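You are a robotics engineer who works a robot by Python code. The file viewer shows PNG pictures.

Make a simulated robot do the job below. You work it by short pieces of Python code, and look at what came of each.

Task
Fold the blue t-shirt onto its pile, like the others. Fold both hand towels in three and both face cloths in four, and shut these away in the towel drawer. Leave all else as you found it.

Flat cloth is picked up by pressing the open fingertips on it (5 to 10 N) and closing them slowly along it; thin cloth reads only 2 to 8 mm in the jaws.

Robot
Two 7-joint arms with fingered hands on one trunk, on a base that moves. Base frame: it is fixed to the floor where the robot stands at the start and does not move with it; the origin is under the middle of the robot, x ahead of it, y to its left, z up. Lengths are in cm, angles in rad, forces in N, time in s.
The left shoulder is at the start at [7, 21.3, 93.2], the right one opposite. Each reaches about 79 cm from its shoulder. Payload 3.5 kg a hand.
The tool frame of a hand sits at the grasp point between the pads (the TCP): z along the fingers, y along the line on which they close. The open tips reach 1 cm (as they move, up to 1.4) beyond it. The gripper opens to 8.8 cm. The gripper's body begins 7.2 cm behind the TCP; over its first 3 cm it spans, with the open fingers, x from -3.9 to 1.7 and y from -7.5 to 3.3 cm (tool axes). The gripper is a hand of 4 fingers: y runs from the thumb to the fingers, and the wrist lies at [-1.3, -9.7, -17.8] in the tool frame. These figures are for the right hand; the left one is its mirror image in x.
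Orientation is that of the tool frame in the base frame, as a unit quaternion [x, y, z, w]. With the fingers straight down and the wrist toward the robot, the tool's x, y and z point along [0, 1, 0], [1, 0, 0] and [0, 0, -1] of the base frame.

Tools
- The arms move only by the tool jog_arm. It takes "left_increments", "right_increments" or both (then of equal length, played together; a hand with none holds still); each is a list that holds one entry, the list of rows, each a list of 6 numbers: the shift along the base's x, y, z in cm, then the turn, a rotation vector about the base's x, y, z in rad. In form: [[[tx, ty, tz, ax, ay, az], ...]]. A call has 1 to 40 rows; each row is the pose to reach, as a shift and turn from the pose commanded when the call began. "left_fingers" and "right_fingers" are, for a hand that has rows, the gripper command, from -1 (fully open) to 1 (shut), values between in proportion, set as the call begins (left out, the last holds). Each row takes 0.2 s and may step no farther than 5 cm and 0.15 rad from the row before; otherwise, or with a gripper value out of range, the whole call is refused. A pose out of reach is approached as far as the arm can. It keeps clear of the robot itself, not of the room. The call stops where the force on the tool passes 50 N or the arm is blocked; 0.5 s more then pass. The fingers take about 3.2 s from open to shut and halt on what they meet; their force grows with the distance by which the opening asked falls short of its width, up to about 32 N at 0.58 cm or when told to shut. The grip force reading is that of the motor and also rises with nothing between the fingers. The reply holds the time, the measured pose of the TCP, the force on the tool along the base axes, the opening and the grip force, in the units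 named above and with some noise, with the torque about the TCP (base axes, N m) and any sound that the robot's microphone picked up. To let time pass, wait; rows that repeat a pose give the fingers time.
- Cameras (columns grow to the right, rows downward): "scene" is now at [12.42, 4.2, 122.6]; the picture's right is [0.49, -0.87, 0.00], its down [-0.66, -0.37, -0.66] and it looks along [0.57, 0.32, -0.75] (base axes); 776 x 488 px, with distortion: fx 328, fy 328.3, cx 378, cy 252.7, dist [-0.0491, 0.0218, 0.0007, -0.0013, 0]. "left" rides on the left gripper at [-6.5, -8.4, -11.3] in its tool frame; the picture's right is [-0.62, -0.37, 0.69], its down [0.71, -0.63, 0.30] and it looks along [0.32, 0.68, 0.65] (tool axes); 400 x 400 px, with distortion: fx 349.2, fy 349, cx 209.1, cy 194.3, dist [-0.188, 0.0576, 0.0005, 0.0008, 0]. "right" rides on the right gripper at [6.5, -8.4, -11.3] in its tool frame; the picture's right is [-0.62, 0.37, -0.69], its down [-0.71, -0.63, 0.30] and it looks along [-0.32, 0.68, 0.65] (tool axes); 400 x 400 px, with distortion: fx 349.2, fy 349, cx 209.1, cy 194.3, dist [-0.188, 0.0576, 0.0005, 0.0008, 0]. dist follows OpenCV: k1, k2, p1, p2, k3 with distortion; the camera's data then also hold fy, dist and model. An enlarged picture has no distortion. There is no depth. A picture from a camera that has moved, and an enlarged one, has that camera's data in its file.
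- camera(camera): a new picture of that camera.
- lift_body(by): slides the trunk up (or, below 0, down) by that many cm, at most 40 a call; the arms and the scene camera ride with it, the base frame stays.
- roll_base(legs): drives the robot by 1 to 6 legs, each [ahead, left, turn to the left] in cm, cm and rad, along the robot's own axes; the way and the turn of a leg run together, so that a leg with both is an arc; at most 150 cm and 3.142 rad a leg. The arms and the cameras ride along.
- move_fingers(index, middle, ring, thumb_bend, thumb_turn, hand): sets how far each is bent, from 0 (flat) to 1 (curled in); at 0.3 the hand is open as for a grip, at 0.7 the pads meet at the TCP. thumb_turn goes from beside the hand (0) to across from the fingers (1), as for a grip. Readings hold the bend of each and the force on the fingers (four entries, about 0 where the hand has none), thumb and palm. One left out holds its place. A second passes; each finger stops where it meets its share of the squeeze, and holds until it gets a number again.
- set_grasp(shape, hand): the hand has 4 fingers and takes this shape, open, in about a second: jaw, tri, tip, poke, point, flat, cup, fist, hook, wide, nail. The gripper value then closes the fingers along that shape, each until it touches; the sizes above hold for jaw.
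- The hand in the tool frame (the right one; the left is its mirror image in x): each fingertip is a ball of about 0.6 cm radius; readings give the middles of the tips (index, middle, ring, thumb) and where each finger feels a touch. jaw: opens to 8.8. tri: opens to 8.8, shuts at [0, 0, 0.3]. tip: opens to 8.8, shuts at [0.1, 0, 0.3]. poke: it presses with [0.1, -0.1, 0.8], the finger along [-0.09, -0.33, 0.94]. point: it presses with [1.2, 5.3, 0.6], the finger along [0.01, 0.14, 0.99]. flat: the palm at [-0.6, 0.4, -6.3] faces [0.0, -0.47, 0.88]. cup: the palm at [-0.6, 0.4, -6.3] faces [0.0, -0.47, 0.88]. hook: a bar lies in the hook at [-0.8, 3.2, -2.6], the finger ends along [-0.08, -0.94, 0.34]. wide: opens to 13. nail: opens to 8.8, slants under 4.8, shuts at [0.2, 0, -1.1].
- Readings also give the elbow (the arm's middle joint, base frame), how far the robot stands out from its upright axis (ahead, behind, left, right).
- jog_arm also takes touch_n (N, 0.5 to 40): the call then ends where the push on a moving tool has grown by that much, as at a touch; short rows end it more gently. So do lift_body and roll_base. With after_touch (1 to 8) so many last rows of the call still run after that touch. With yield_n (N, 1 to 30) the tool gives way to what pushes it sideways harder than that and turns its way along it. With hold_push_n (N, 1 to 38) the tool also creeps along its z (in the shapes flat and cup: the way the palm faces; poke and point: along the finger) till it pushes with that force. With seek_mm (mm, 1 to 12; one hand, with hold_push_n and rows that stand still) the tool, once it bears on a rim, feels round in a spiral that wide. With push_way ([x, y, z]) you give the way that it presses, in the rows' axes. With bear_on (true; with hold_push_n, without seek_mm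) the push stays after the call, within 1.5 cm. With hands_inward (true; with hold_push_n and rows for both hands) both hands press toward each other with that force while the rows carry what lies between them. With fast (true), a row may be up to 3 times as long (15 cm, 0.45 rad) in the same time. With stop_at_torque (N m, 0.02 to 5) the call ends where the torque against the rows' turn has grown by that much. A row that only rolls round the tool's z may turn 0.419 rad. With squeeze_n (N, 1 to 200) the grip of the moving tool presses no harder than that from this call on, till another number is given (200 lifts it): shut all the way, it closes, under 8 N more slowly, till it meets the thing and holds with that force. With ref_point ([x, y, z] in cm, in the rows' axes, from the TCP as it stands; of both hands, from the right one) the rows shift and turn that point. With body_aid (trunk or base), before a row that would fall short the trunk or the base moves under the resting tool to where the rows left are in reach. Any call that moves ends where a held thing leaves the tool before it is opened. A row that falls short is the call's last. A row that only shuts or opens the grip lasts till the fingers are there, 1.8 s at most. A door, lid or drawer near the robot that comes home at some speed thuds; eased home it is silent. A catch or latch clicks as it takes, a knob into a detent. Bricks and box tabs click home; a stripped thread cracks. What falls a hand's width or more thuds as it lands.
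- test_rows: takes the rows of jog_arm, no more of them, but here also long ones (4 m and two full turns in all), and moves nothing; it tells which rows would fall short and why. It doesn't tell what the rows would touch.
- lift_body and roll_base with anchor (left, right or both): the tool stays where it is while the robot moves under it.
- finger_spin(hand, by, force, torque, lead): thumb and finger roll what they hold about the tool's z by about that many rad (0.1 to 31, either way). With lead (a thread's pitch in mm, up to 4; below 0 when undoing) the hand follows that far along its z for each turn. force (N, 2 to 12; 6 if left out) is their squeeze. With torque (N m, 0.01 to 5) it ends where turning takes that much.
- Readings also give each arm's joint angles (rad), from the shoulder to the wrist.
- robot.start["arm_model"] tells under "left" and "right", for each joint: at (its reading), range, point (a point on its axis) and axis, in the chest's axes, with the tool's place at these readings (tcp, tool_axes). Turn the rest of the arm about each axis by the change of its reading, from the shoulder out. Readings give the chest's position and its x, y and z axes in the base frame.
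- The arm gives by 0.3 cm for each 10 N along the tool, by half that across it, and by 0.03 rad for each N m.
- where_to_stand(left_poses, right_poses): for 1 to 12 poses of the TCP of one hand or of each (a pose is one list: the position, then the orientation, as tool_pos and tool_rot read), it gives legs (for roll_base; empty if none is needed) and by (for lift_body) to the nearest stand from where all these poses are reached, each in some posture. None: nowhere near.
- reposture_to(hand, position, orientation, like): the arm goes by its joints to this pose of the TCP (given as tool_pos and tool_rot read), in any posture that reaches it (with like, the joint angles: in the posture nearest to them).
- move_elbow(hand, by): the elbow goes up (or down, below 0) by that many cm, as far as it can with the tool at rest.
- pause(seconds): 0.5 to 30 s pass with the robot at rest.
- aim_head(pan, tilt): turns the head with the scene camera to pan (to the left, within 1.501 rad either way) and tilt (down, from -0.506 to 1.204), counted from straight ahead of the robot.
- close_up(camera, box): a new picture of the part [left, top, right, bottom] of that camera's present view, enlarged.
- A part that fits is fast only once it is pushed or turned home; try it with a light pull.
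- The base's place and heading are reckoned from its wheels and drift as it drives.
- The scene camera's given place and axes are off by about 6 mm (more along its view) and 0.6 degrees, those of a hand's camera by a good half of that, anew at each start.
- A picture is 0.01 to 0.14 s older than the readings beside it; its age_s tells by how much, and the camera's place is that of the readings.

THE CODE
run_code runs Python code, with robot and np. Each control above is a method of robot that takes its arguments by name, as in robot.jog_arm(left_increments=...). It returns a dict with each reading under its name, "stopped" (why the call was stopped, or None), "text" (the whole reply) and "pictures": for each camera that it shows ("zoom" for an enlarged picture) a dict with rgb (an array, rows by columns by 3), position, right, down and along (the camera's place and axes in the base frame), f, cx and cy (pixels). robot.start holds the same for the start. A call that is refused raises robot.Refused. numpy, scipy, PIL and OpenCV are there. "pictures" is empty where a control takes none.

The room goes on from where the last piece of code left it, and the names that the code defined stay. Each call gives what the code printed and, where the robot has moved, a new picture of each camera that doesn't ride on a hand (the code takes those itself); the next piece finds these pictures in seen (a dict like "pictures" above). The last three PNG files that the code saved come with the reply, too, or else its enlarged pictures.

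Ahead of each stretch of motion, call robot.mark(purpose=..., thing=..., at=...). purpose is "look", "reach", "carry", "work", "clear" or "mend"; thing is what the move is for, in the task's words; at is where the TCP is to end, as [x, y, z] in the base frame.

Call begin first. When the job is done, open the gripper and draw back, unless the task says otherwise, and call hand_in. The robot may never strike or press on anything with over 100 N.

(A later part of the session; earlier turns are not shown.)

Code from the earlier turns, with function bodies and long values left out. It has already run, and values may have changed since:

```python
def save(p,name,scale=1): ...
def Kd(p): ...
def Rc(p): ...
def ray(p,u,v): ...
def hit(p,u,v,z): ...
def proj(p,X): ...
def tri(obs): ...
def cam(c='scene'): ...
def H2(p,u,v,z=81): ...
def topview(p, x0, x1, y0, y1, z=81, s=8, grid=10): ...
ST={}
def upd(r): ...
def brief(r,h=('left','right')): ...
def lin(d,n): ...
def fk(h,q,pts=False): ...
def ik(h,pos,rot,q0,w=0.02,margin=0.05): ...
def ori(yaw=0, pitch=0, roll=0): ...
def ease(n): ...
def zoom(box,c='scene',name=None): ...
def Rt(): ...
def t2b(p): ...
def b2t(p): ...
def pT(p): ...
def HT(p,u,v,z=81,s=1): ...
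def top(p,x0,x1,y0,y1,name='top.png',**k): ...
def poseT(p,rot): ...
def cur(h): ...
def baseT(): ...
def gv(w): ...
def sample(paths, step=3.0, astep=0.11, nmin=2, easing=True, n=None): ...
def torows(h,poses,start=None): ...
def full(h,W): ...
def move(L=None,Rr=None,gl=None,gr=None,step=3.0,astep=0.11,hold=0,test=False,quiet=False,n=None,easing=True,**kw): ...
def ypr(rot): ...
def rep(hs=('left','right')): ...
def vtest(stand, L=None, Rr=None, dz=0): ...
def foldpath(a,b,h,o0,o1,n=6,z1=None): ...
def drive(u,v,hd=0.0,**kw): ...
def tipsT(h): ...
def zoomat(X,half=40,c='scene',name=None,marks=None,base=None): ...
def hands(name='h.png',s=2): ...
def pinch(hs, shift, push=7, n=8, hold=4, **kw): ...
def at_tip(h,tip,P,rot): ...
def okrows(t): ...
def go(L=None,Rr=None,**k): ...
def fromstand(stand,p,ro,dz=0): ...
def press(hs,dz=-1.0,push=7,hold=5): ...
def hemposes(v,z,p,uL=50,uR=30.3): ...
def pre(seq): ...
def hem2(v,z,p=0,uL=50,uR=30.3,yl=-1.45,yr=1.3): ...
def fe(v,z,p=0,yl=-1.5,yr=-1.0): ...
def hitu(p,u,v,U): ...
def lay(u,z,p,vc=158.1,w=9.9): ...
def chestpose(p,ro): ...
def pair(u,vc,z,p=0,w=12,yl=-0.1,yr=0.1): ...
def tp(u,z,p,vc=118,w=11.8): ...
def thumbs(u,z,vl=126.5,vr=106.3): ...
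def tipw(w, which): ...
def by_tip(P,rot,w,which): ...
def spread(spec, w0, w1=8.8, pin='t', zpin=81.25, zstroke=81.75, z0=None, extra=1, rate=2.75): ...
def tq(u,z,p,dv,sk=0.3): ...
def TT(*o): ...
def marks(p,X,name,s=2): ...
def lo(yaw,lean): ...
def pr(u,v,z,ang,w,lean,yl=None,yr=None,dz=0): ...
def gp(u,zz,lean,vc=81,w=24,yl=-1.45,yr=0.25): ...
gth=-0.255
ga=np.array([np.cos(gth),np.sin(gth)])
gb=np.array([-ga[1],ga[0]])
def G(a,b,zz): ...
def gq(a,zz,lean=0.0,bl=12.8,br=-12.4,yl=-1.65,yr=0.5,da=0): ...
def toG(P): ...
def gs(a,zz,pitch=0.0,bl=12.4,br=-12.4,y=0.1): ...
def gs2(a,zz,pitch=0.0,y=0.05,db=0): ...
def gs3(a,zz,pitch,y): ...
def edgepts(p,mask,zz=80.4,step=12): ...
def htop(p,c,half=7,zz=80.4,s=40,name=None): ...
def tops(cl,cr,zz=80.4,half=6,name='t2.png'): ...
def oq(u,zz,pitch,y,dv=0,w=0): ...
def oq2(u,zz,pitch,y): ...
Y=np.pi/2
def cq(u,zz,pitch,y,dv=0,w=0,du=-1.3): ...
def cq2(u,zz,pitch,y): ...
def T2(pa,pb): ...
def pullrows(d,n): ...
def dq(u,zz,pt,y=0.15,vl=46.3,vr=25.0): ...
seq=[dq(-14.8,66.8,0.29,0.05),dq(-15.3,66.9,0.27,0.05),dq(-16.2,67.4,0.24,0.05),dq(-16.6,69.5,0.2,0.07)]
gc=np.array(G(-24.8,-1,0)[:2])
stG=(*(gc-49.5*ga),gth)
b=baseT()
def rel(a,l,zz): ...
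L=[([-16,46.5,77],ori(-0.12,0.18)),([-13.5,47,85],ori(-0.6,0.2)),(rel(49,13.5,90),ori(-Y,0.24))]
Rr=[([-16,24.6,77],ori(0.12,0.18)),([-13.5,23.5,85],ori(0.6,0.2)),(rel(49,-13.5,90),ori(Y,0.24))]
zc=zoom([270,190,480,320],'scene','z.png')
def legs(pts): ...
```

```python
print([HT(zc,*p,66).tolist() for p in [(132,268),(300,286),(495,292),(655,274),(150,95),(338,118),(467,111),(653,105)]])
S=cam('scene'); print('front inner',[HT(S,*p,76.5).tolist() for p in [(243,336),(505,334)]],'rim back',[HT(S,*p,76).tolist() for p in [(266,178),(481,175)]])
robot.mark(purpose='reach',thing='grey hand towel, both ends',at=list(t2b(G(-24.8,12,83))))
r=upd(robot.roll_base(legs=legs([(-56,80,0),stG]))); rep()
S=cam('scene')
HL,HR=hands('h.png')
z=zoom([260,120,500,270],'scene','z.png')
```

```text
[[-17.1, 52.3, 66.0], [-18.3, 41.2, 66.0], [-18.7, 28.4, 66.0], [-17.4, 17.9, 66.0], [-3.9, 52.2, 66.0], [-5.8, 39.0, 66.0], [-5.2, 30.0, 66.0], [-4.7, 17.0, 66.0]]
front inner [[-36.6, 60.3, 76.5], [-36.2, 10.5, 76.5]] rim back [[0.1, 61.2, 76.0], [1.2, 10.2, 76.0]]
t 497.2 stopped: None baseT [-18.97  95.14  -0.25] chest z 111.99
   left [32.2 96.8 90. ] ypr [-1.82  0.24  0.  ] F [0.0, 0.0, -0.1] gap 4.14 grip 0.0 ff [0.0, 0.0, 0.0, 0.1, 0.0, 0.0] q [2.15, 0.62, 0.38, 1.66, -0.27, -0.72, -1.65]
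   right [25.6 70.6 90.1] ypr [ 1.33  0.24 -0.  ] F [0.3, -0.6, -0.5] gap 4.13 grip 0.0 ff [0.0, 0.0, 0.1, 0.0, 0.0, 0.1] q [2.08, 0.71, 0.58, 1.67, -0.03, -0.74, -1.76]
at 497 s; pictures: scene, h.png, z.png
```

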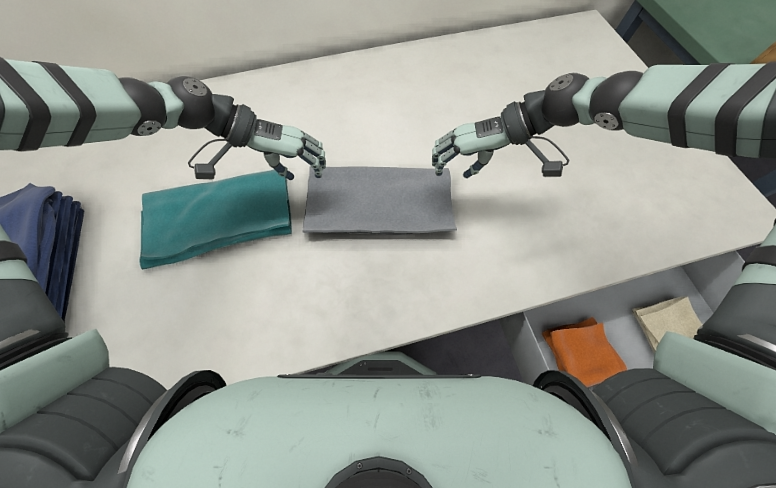

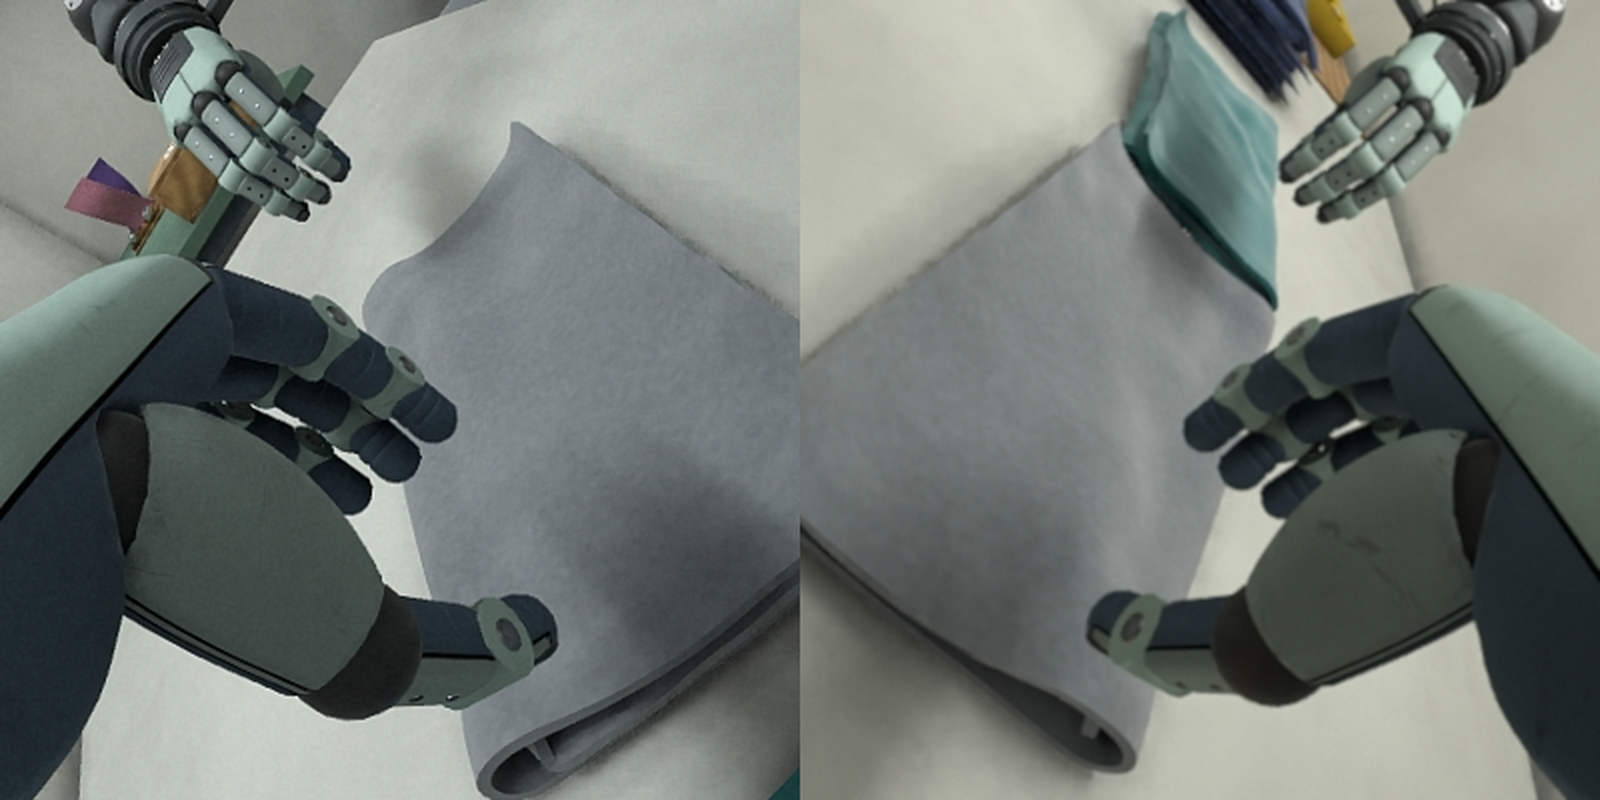

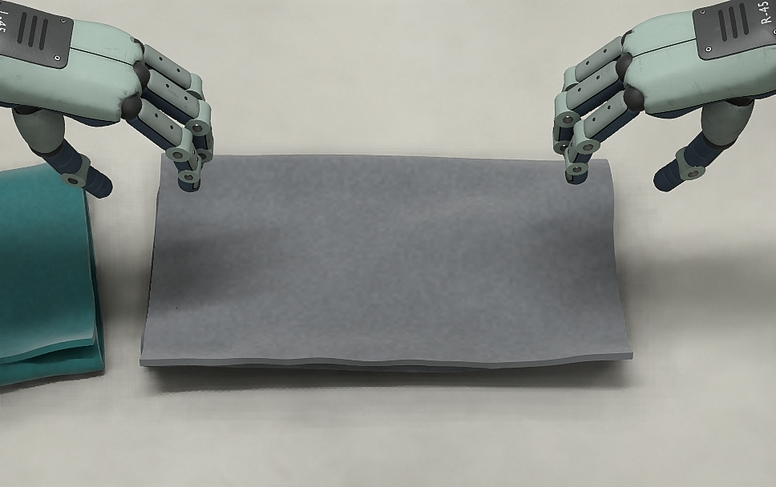

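```python
print('L bottom',[toG(HT(HL,*p,80.05,2)) for p in [(795,607),(700,685),(600,752)]],'top',[toG(HT(HL,*p,81.8,2)) for p in [(795,555),(700,632),(620,682)]])
print('R bottom',[toG(HT(HR,*p,80.05,2)) for p in [(5,545),(100,630),(200,712)]],'top',[toG(HT(HR,*p,81.8,2)) for p in [(5,520),(100,600),(170,650)]])
print('scene',[toG(HT(z,*p,82)) for p in [(162,155),(141,362),(607,160),(633,356),(152,260),(619,260),(95,260)]])
print(toG(cur('left')[0]),toG(cur('right')[0]))
z1=zoom([220,240,400,400],'left','z1.png'); z2=zoom([0,240,180,400],'right','z2.png')
```

```text
L bottom [[-28.3, 15.2, 80.0], [-24.7, 15.3, 80.0], [-20.7, 15.2, 80.0]] top [[-29.5, 14.9, 81.8], [-26.2, 14.9, 81.8], [-23.3, 14.6, 81.8]]
R bottom [[-29.9, -14.2, 80.0], [-26.3, -14.2, 80.0], [-22.3, -14.3, 80.0]] top [[-30.6, -14.6, 81.8], [-27.3, -14.5, 81.8], [-24.8, -14.3, 81.8]]
scene [[-17.1, 14.9, 82.0], [-32.8, 14.7, 82.0], [-17.2, -15.2, 82.0], [-32.2, -15.6, 82.0], [-25.4, 14.8, 82.0], [-25.2, -15.4, 82.0], [-25.5, 18.5, 82.0]]
[-25.5, 13.7, 90.04] [-25.2, -13.3, 90.09]
at 497 s; pictures: z1.png, z2.png
```

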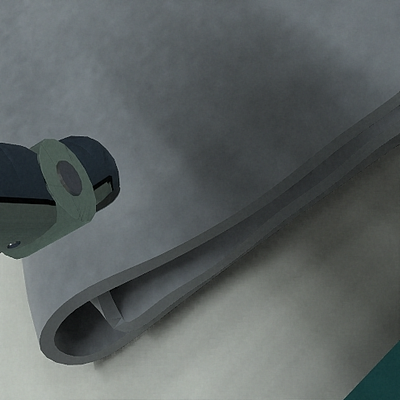

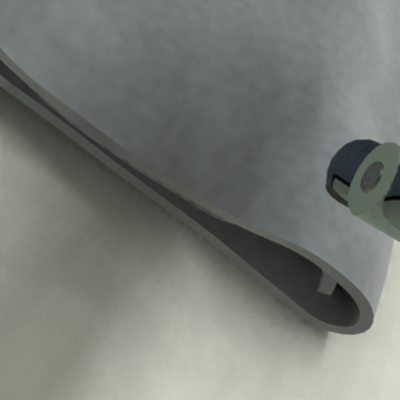

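```python
rr=ori(gth+Y,0.27); rl=ori(gth-Y,0.27)
pr_=by_tip(G(-25.2,-15.1,80.6),rr,4.6,'t')
r=go(Rr=[(pr_[0]+[0,0,1.2],rr)],gr=gv(4.6),step=1.8)
press(['right'],dz=-0.8,push=7,hold=5)
print([toG(t) for t in tipsT('right').round(1)])
HR0=cam('right'); save(HR0,'h1.png',2)
b_,_=cur('right')
r=go(Rr=[(b_+[*(1.3*gb),-0.2],ori(gth+Y,0.38))],gr=1,n=8,hold=5,easing=False,hold_push_n=6.5,squeeze_n=20)
print(ST['right_fingertips'],[toG(t) for t in tipsT('right').round(1)])
HL,HR=hands('h.png')
z=zoom([260,120,500,270],'scene','z.png')
```

```text
t 498.6 stopped: None baseT [-18.97  95.15  -0.25] chest z 111.99
   right [25.9 71.5 82.8] ypr [1.32 0.27 0.  ] F [0.1, -0.4, 0.0] gap 4.48 grip 0.1 ff [0.1, 0.0, 0.0, 0.1, 0.0, 0.1] q [1.86, 0.66, 0.59, 1.57, -0.14, -0.67, -1.82]
t 500.3 stopped: None baseT [-18.97  95.15  -0.25] chest z 112.0
   right [26.  71.7 81.8] ypr [ 1.32  0.27 -0.  ] F [-0.5, -0.6, 7.2] gap 4.5 grip 0.0 ff [0.0, 0.1, 0.0, 0.0, 6.6, 0.1] q [1.83, 0.65, 0.58, 1.55, -0.16, -0.66, -1.83]
  >> left_mean force: [-0.07, -0.01, -0.04]
  >> right_mean force: [-0.47, -1.17, 7.27]
  >> right_touch: [-, -, -, [0.25, -3.18, 0.99]]
[[-25.6, -9.3, 82.3], [-24.3, -9.2, 82.3], [-22.8, -9.4, 82.6], [-25.1, -14.8, 80.7]]
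t 503.4 stopped: None baseT [-18.97  95.15  -0.25] chest z 112.0
   right [26.2 72.9 81.8] ypr [ 1.31  0.38 -0.  ] F [-1.0, -0.9, 6.7] gap 0.3 grip 19.6 ff [0.1, 0.1, 0.0, 0.0, 0.0, 0.1] q [1.75, 0.68, 0.64, 1.52, -0.25, -0.69, -1.82]
  >> left_mean force: [0.0, -0.03, -0.09]
  >> right_mean force: [-0.39, -0.68, 6.63]
[[0.37, 0.57, 0.31], [-0.89, 0.76, 0.38], [-2.54, 0.33, 0.17], [0.11, -1.32, 0.22]] [[-25.6, -10.3, 81.7], [-24.4, -10.1, 81.7], [-22.7, -10.6, 81.7], [-25.3, -12.1, 81.1]]
at 504 s; pictures: scene, h1.png, h.png, z.png
```

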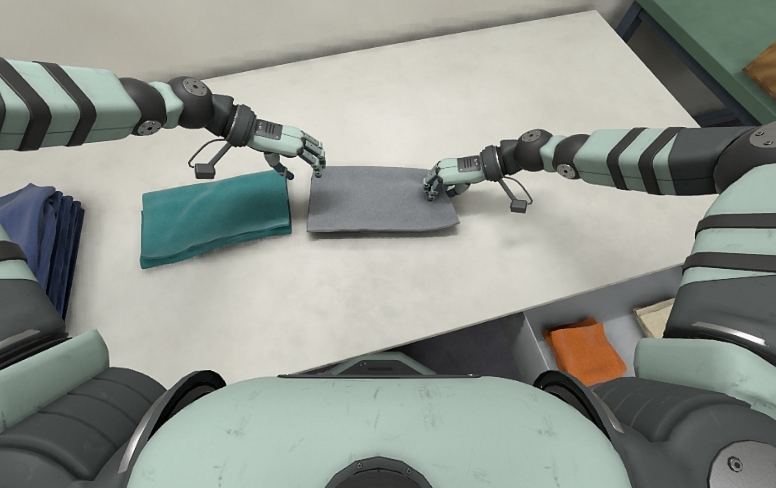

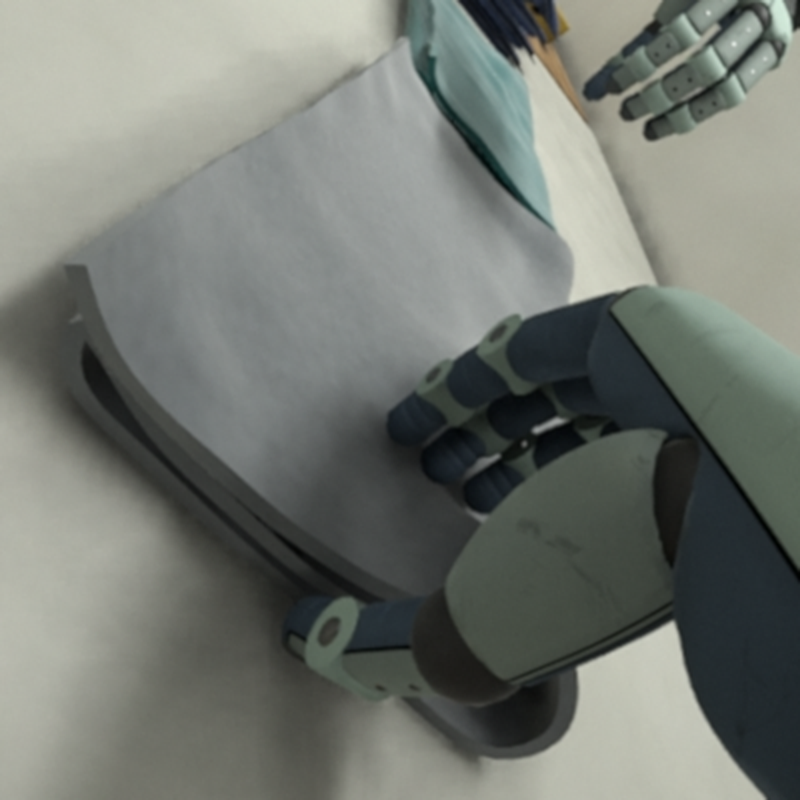

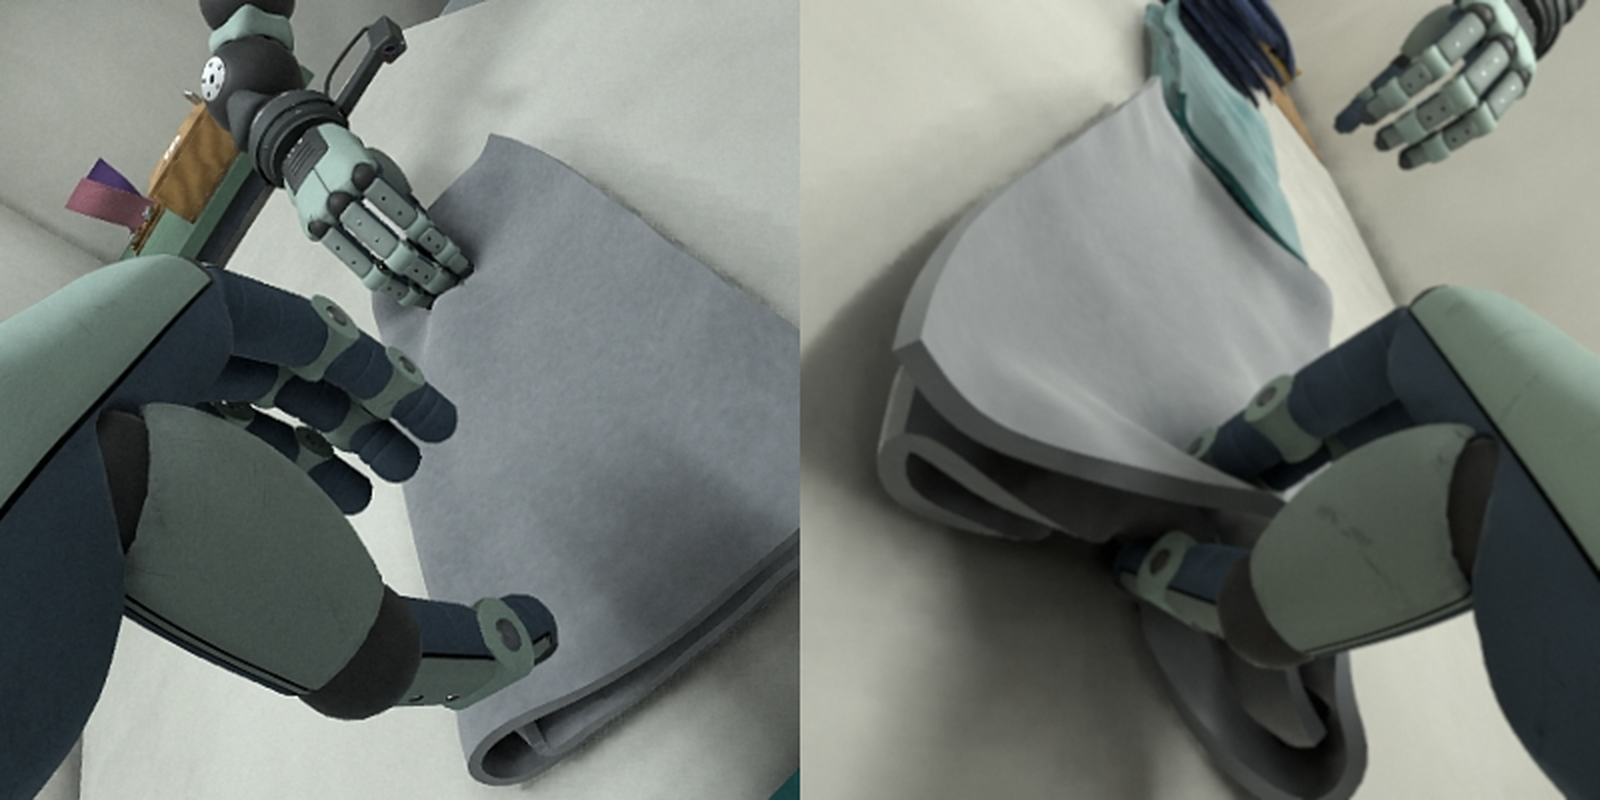

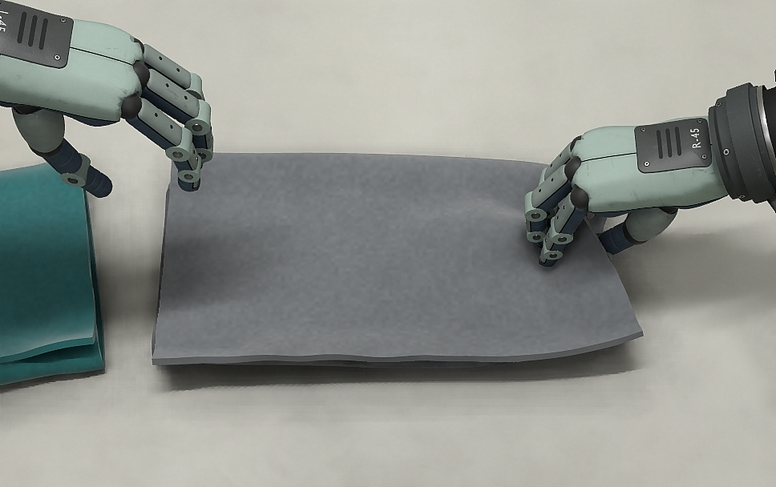

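```python
z1=zoom([60,200,260,400],'right','z1.png')
b_,rb=cur('right')
r=go(Rr=[(b_+[*(-1.2*gb),1.5],rb),(b_+[*(-2.6*gb),2.6],ori(gth+Y,0.33))],step=1.0)
print(ST['right_fingertips'])
HL,HR=hands('h.png')
z2=zoom([60,200,260,400],'right','z2.png')
```

```text
t 505.1 stopped: None baseT [-18.97  95.15  -0.25] chest z 112.0
   right [25.5 70.3 84. ] ypr [1.31 0.33 0.01] F [0.2, -0.2, -0.5] gap 0.0 grip 20.0 ff [0.0, 0.0, 0.0, 0.0, 0.1, 0.0] q [1.87, 0.72, 0.58, 1.57, -0.19, -0.73, -1.81]
[[0.55, 0.51, 0.47], [-1.03, 0.54, 0.27], [-2.36, 0.01, 0.04], [0.14, -1.36, 0.27]]
at 505 s; pictures: scene, z1.png, h.png, z2.png
```

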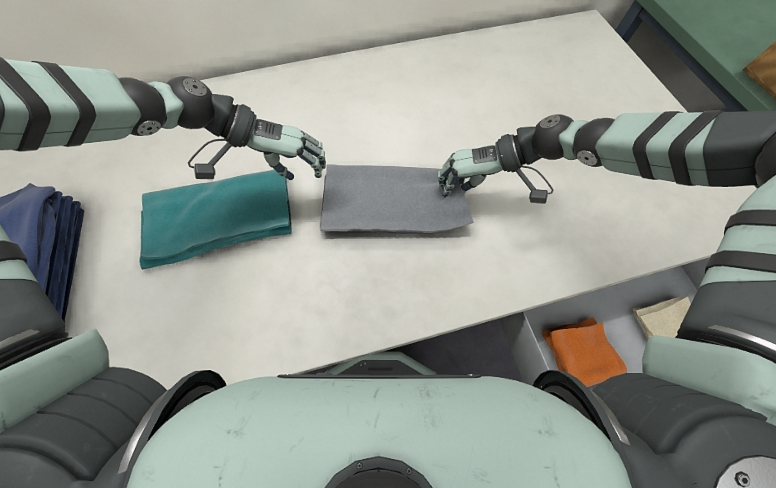

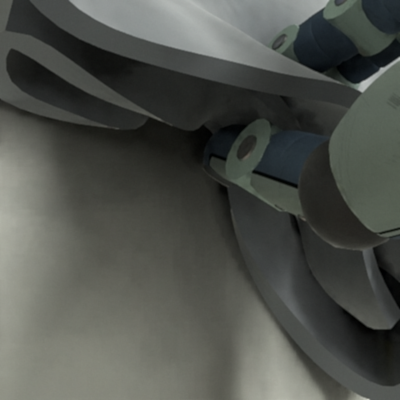

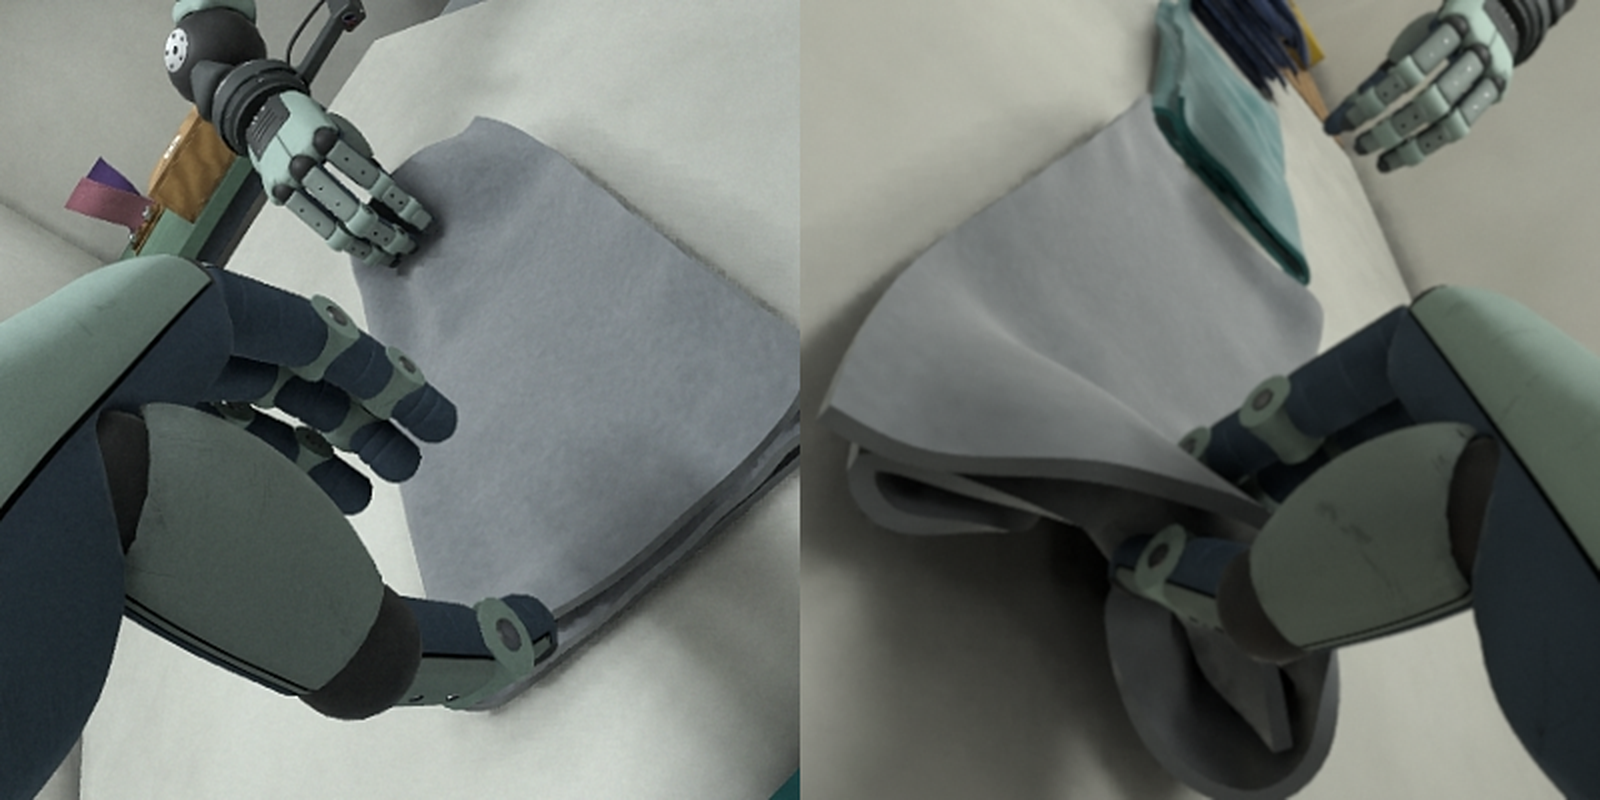

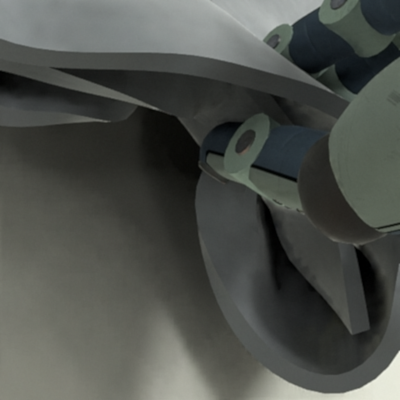

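```python
print('L bottom',[toG(HT(HL,*p,80.05,2)) for p in [(795,467),(700,552),(600,632)]],'top',[toG(HT(HL,*p,81.8,2)) for p in [(795,402),(700,497),(600,577)]])
eb=np.mean([toG(HT(HL,*p,80.05,2))[1] for p in [(700,552),(600,632)]]); print(eb)
rl=ori(gth-Y,0.25)
pl=by_tip(G(-25.1,eb+0.8,80.6),rl,4.2,'t')
r=go(L=[(pl[0]+[0,0,1.2],rl)],step=1.8)
press(['left'],dz=-0.8,push=7,hold=5)
print([toG(t) for t in tipsT('left').round(1)])
HL0=cam('left'); save(HL0,'h1.png',2)
a_,_=cur('left')
r=go(L=[(a_+[*(-1.1*gb),-0.2],ori(gth-Y,0.38))],gl=1,n=8,hold=5,easing=False,hold_push_n=6.5,squeeze_n=20)
print(ST['left_fingertips'],[toG(t) for t in tipsT('left').round(1)])
HL,HR=hands('h.png')
z=zoom([260,120,500,270],'scene','z.png')
```

```text
L bottom [[-30.8, 11.8, 80.0], [-26.9, 11.8, 80.0], [-22.5, 11.7, 80.0]] top [[-32.2, 11.5, 81.8], [-28.3, 11.5, 81.8], [-24.2, 11.3, 81.8]]
11.75
t 506.8 stopped: None baseT [-18.97  95.15  -0.25] chest z 112.0
   left [31.6 93.1 82.7] ypr [-1.82  0.25  0.  ] F [0.0, -0.2, 0.0] gap 4.14 grip 0.2 ff [0.0, 0.0, 0.0, 0.1, 0.0, 0.0] q [1.91, 0.51, 0.44, 1.56, -0.34, -0.61, -1.67]
t 508.2 stopped: None baseT [-18.97  95.15  -0.25] chest z 111.99
   left [31.6 93.  81.8] ypr [-1.83  0.24  0.  ] F [0.2, 1.4, 7.5] gap 4.16 grip 0.0 ff [0.1, 0.1, 0.0, 0.0, 7.5, 0.1] q [1.88, 0.5, 0.44, 1.54, -0.35, -0.6, -1.68]
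  >> left_mean force: [0.15, 1.84, 8.71]
  >> left_touch: [-, -, -, [-0.35, -3.1, 1.06]]
  >> right_mean force: [0.35, -0.23, -0.47]
[[-25.6, 7.2, 82.1], [-24.1, 7.1, 82.1], [-22.8, 7.2, 82.6], [-25.1, 12.4, 80.8]]
t 511.0 stopped: None baseT [-18.97  95.15  -0.25] chest z 112.0
   left [31.3 91.8 81.7] ypr [-1.83  0.39  0.  ] F [0.1, -0.1, 6.7] gap 0.0 grip 20.2 ff [0.0, 0.0, 0.1, 0.0, 0.1, 0.0] q [1.77, 0.56, 0.51, 1.48, -0.46, -0.66, -1.68]
  >> left_mean force: [-0.42, -0.07, 6.82]
  >> right_mean force: [0.36, -0.02, -0.51]
[[-0.65, 0.28, 0.42], [1.01, 0.45, 0.38], [2.31, 0.14, 0.02], [-0.03, -1.07, 0.25]] [[-25.7, 8.3, 81.5], [-24.1, 8.1, 81.6], [-22.7, 8.5, 81.8], [-25.1, 9.6, 81.1]]
at 511 s; pictures: scene, h1.png, h.png, z.png
```

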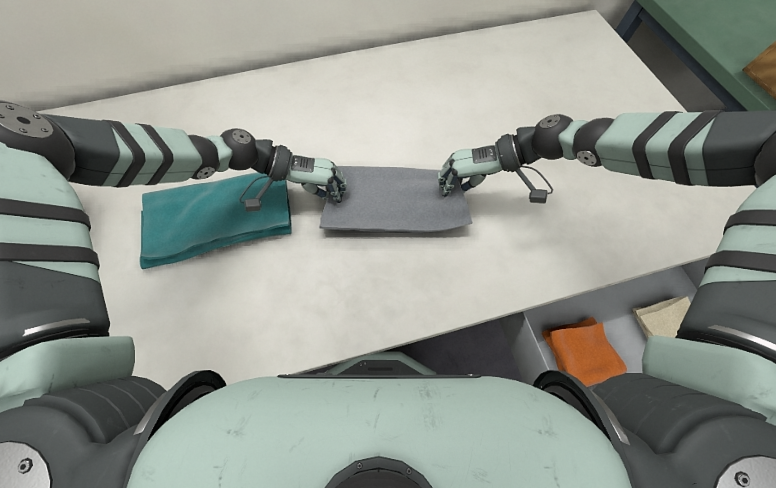

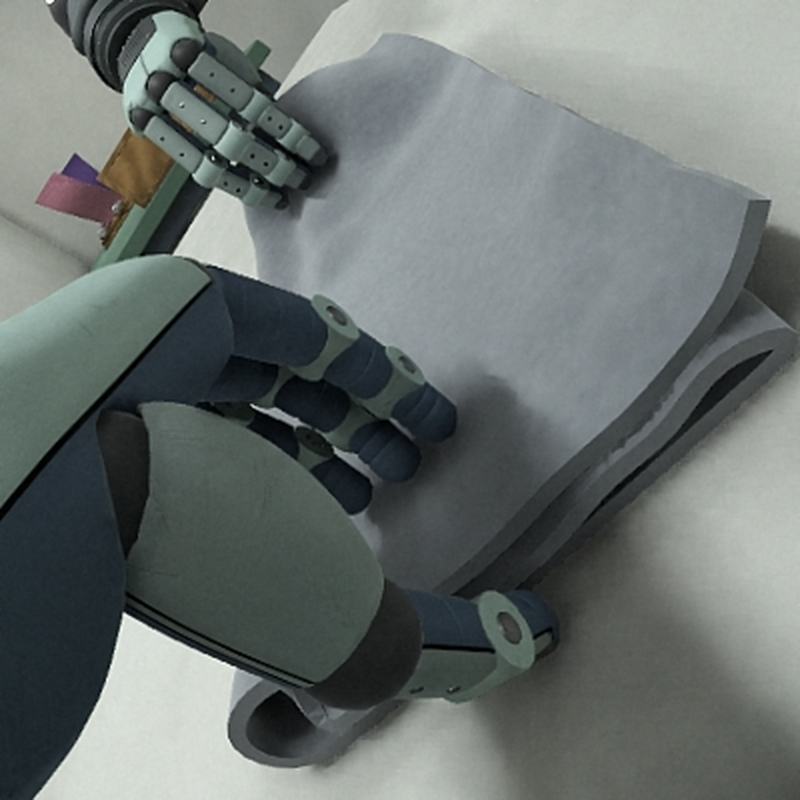

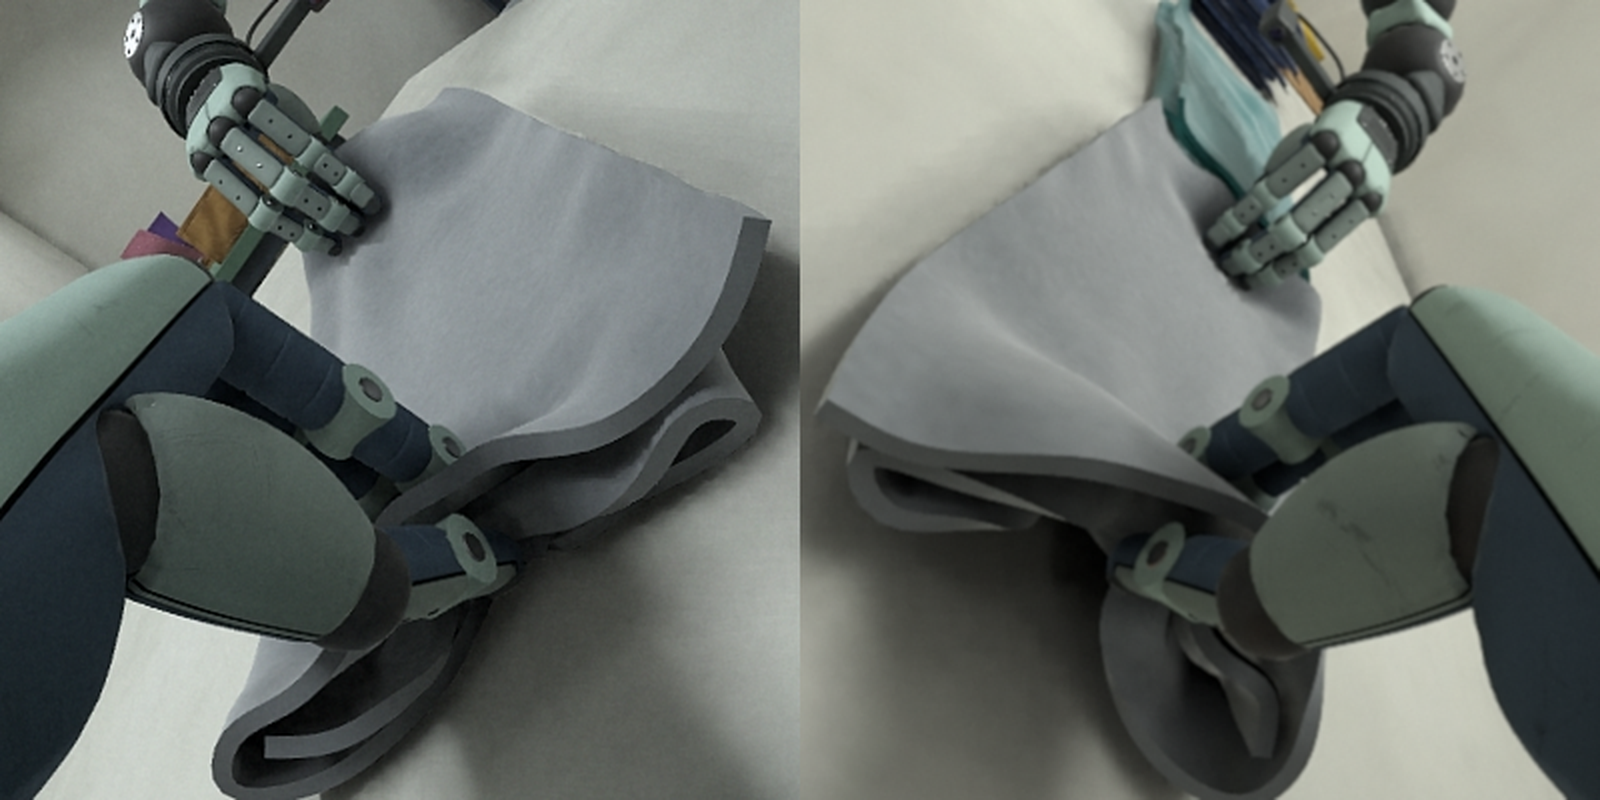

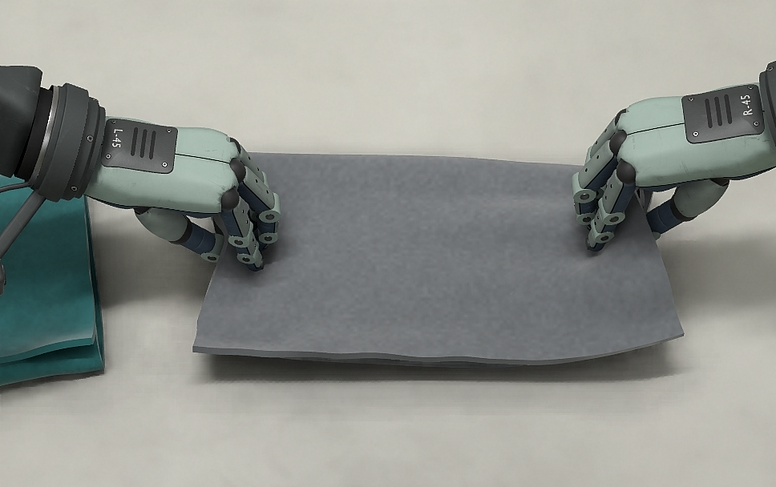

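```python
robot.mark(purpose='carry',thing='grey hand towel',at=list(t2b([-27,46.5,66.5])))
print(toG(cur('left')[0]),toG(cur('right')[0]))
L=[(G(-25.2,8.4,85),ori(gth-Y,0.33)),(G(-25.4,8.4,91),ori(gth-Y,0.22))]
Rr=[(G(-25.2,-13.2,85.5),ori(gth+Y,0.3)),(G(-25.4,-12,91),ori(gth+Y,0.22))]
r=go(L,Rr,step=1.6)
print(ST['left_fingertips'],ST['right_fingertips'])
HL,HR=hands('h.png')
z=zoom([280,110,520,260],'scene','z.png')
```

```text
[-25.0, 8.7, 81.74] [-25.2, -13.6, 84.07]
t 512.9 stopped: None baseT [-18.97  95.15  -0.25] chest z 111.97
   left [30.8 91.8 90.6] ypr [-1.82  0.21 -0.01] F [-0.1, -0.3, -0.4] gap 0.0 grip 19.9 ff [0.0, 0.1, 0.0, 0.0, 0.0, 0.0] q [2.15, 0.5, 0.44, 1.68, -0.27, -0.64, -1.55]
   right [25.8 71.9 91. ] ypr [1.32 0.22 0.  ] F [0.2, -0.3, -0.6] gap 0.0 grip 20.0 ff [0.1, 0.1, 0.0, 0.0, 0.0, 0.1] q [2.12, 0.66, 0.56, 1.69, -0.05, -0.71, -1.7]
[[-0.57, 0.17, 0.4], [0.98, 0.33, 0.31], [2.33, -0.01, 0.08], [0.0, -1.21, 0.21]] [[0.6, 0.49, 0.42], [-0.75, 0.32, 0.27], [-2.33, 0.01, 0.04], [0.29, -1.42, 0.28]]
at 513 s; pictures: scene, h.png, z.png
```

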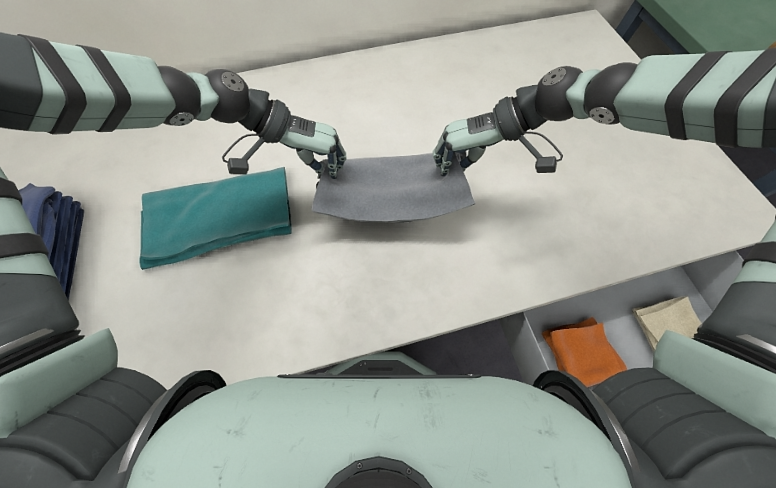

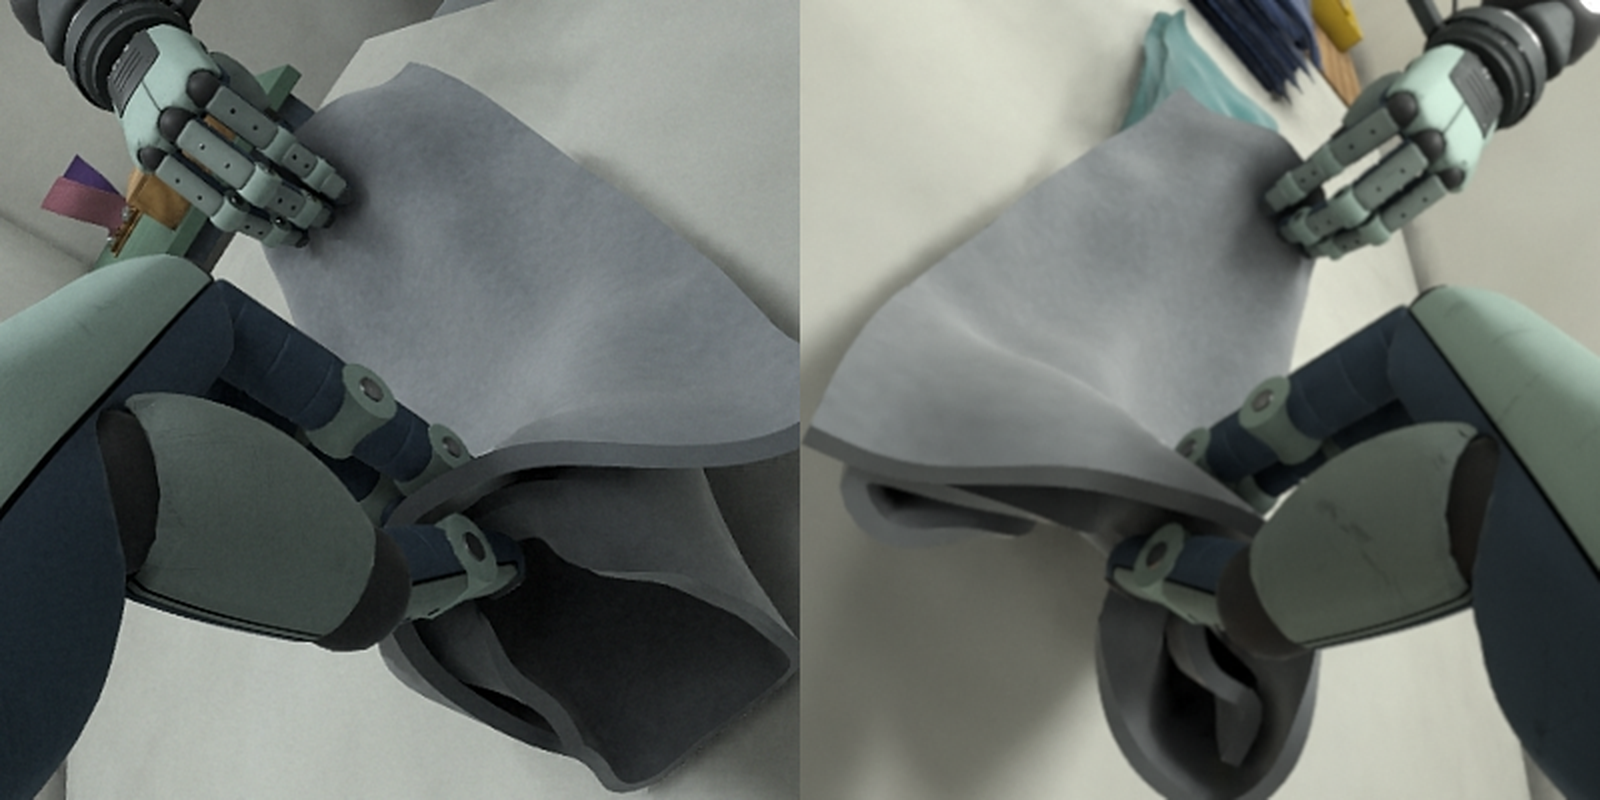

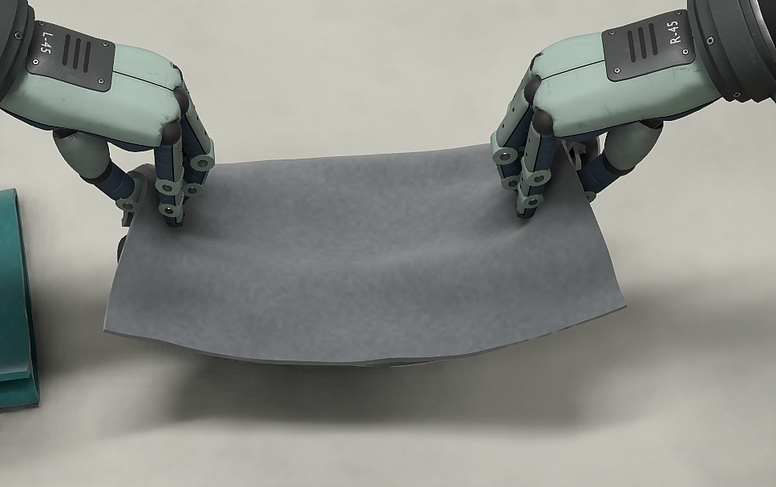

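```python
L=[(G(-27,10.3,96),ori(gth-Y,0.2))]
Rr=[(G(-27,-10.6,96),ori(gth+Y,0.2))]
r=go(L,Rr,step=1.6)
print(ST['left_fingertips'],ST['right_fingertips'])
HL,HR=hands('h.png')
z=zoom([270,100,510,250],'scene','z.png')
```

```text
t 514.8 stopped: None baseT [-18.97  95.15  -0.25] chest z 111.97
   left [29.9 93.9 96. ] ypr [-1.83  0.2   0.  ] F [-0.2, -0.3, -0.6] gap 0.0 grip 20.2 ff [0.0, 0.1, 0.0, 0.0, 0.0, 0.0] q [2.34, 0.56, 0.4, 1.78, -0.24, -0.71, -1.51]
   right [24.6 73.6 96. ] ypr [1.31 0.2  0.01] F [0.2, -0.1, -0.7] gap 0.0 grip 20.3 ff [0.0, 0.0, 0.1, 0.0, 0.0, 0.0] q [2.27, 0.68, 0.6, 1.8, 0.04, -0.7, -1.62]
[[-0.57, 0.17, 0.4], [0.98, 0.33, 0.31], [2.33, -0.01, 0.08], [0.0, -1.21, 0.21]] [[0.6, 0.49, 0.42], [-0.75, 0.32, 0.27], [-2.33, 0.01, 0.04], [0.29, -1.42, 0.28]]
at 515 s; pictures: scene, h.png, z.png
```

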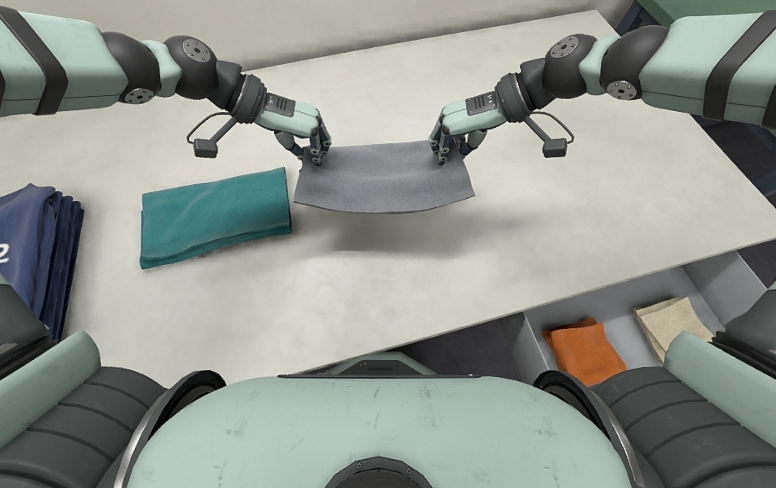

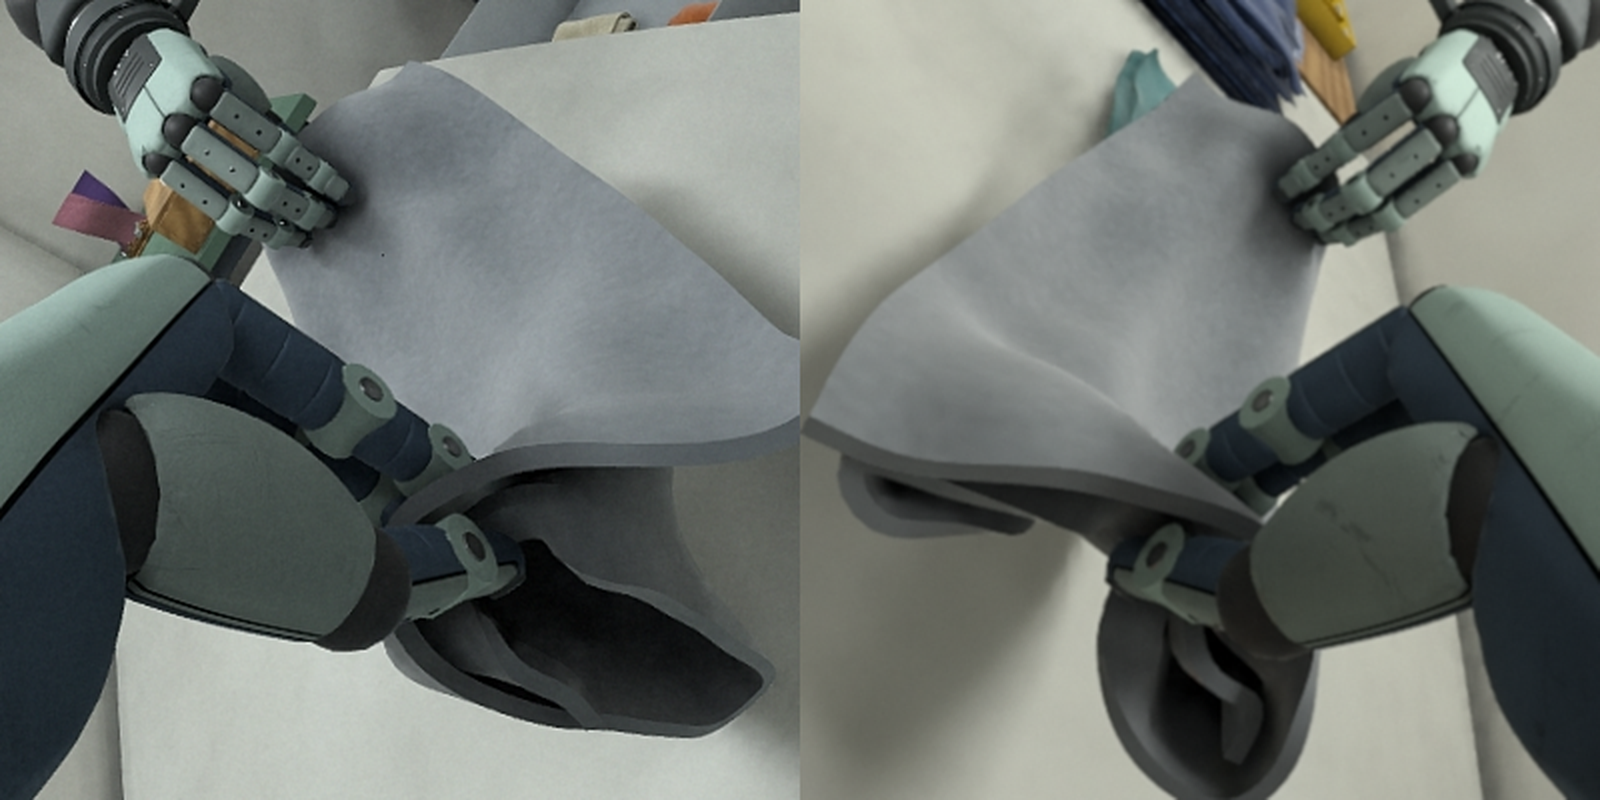

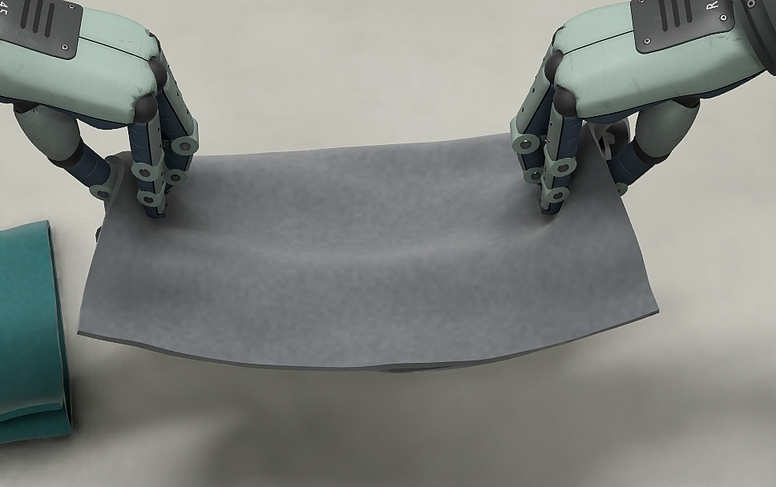

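```python
r=upd(robot.roll_base(legs=legs([(-60,78,0),(-71,35.6,0)]))); rep()
S=cam('scene')
HL,HR=hands('h.png')
z=zoom([240,110,530,310],'scene','z.png')
```

```text
t 520.4 stopped: None baseT [-71.2   35.24   0.  ] chest z 111.98
   left [-23.7  45.6  96.1] ypr [-1.58  0.2   0.  ] F [0.1, -0.5, -0.3] gap 0.0 grip 20.0 ff [0.0, 0.0, 0.0, 0.0, 0.0, 0.0] q [2.34, 0.56, 0.4, 1.78, -0.24, -0.71, -1.51]
   right [-23.8  24.6  96. ] ypr [ 1.56  0.2  -0.  ] F [0.3, -0.2, -0.5] gap 0.0 grip 19.5 ff [0.0, 0.1, 0.0, 0.1, 0.0, 0.0] q [2.27, 0.69, 0.6, 1.8, 0.04, -0.7, -1.63]
at 520 s; pictures: scene, h.png, z.png
```

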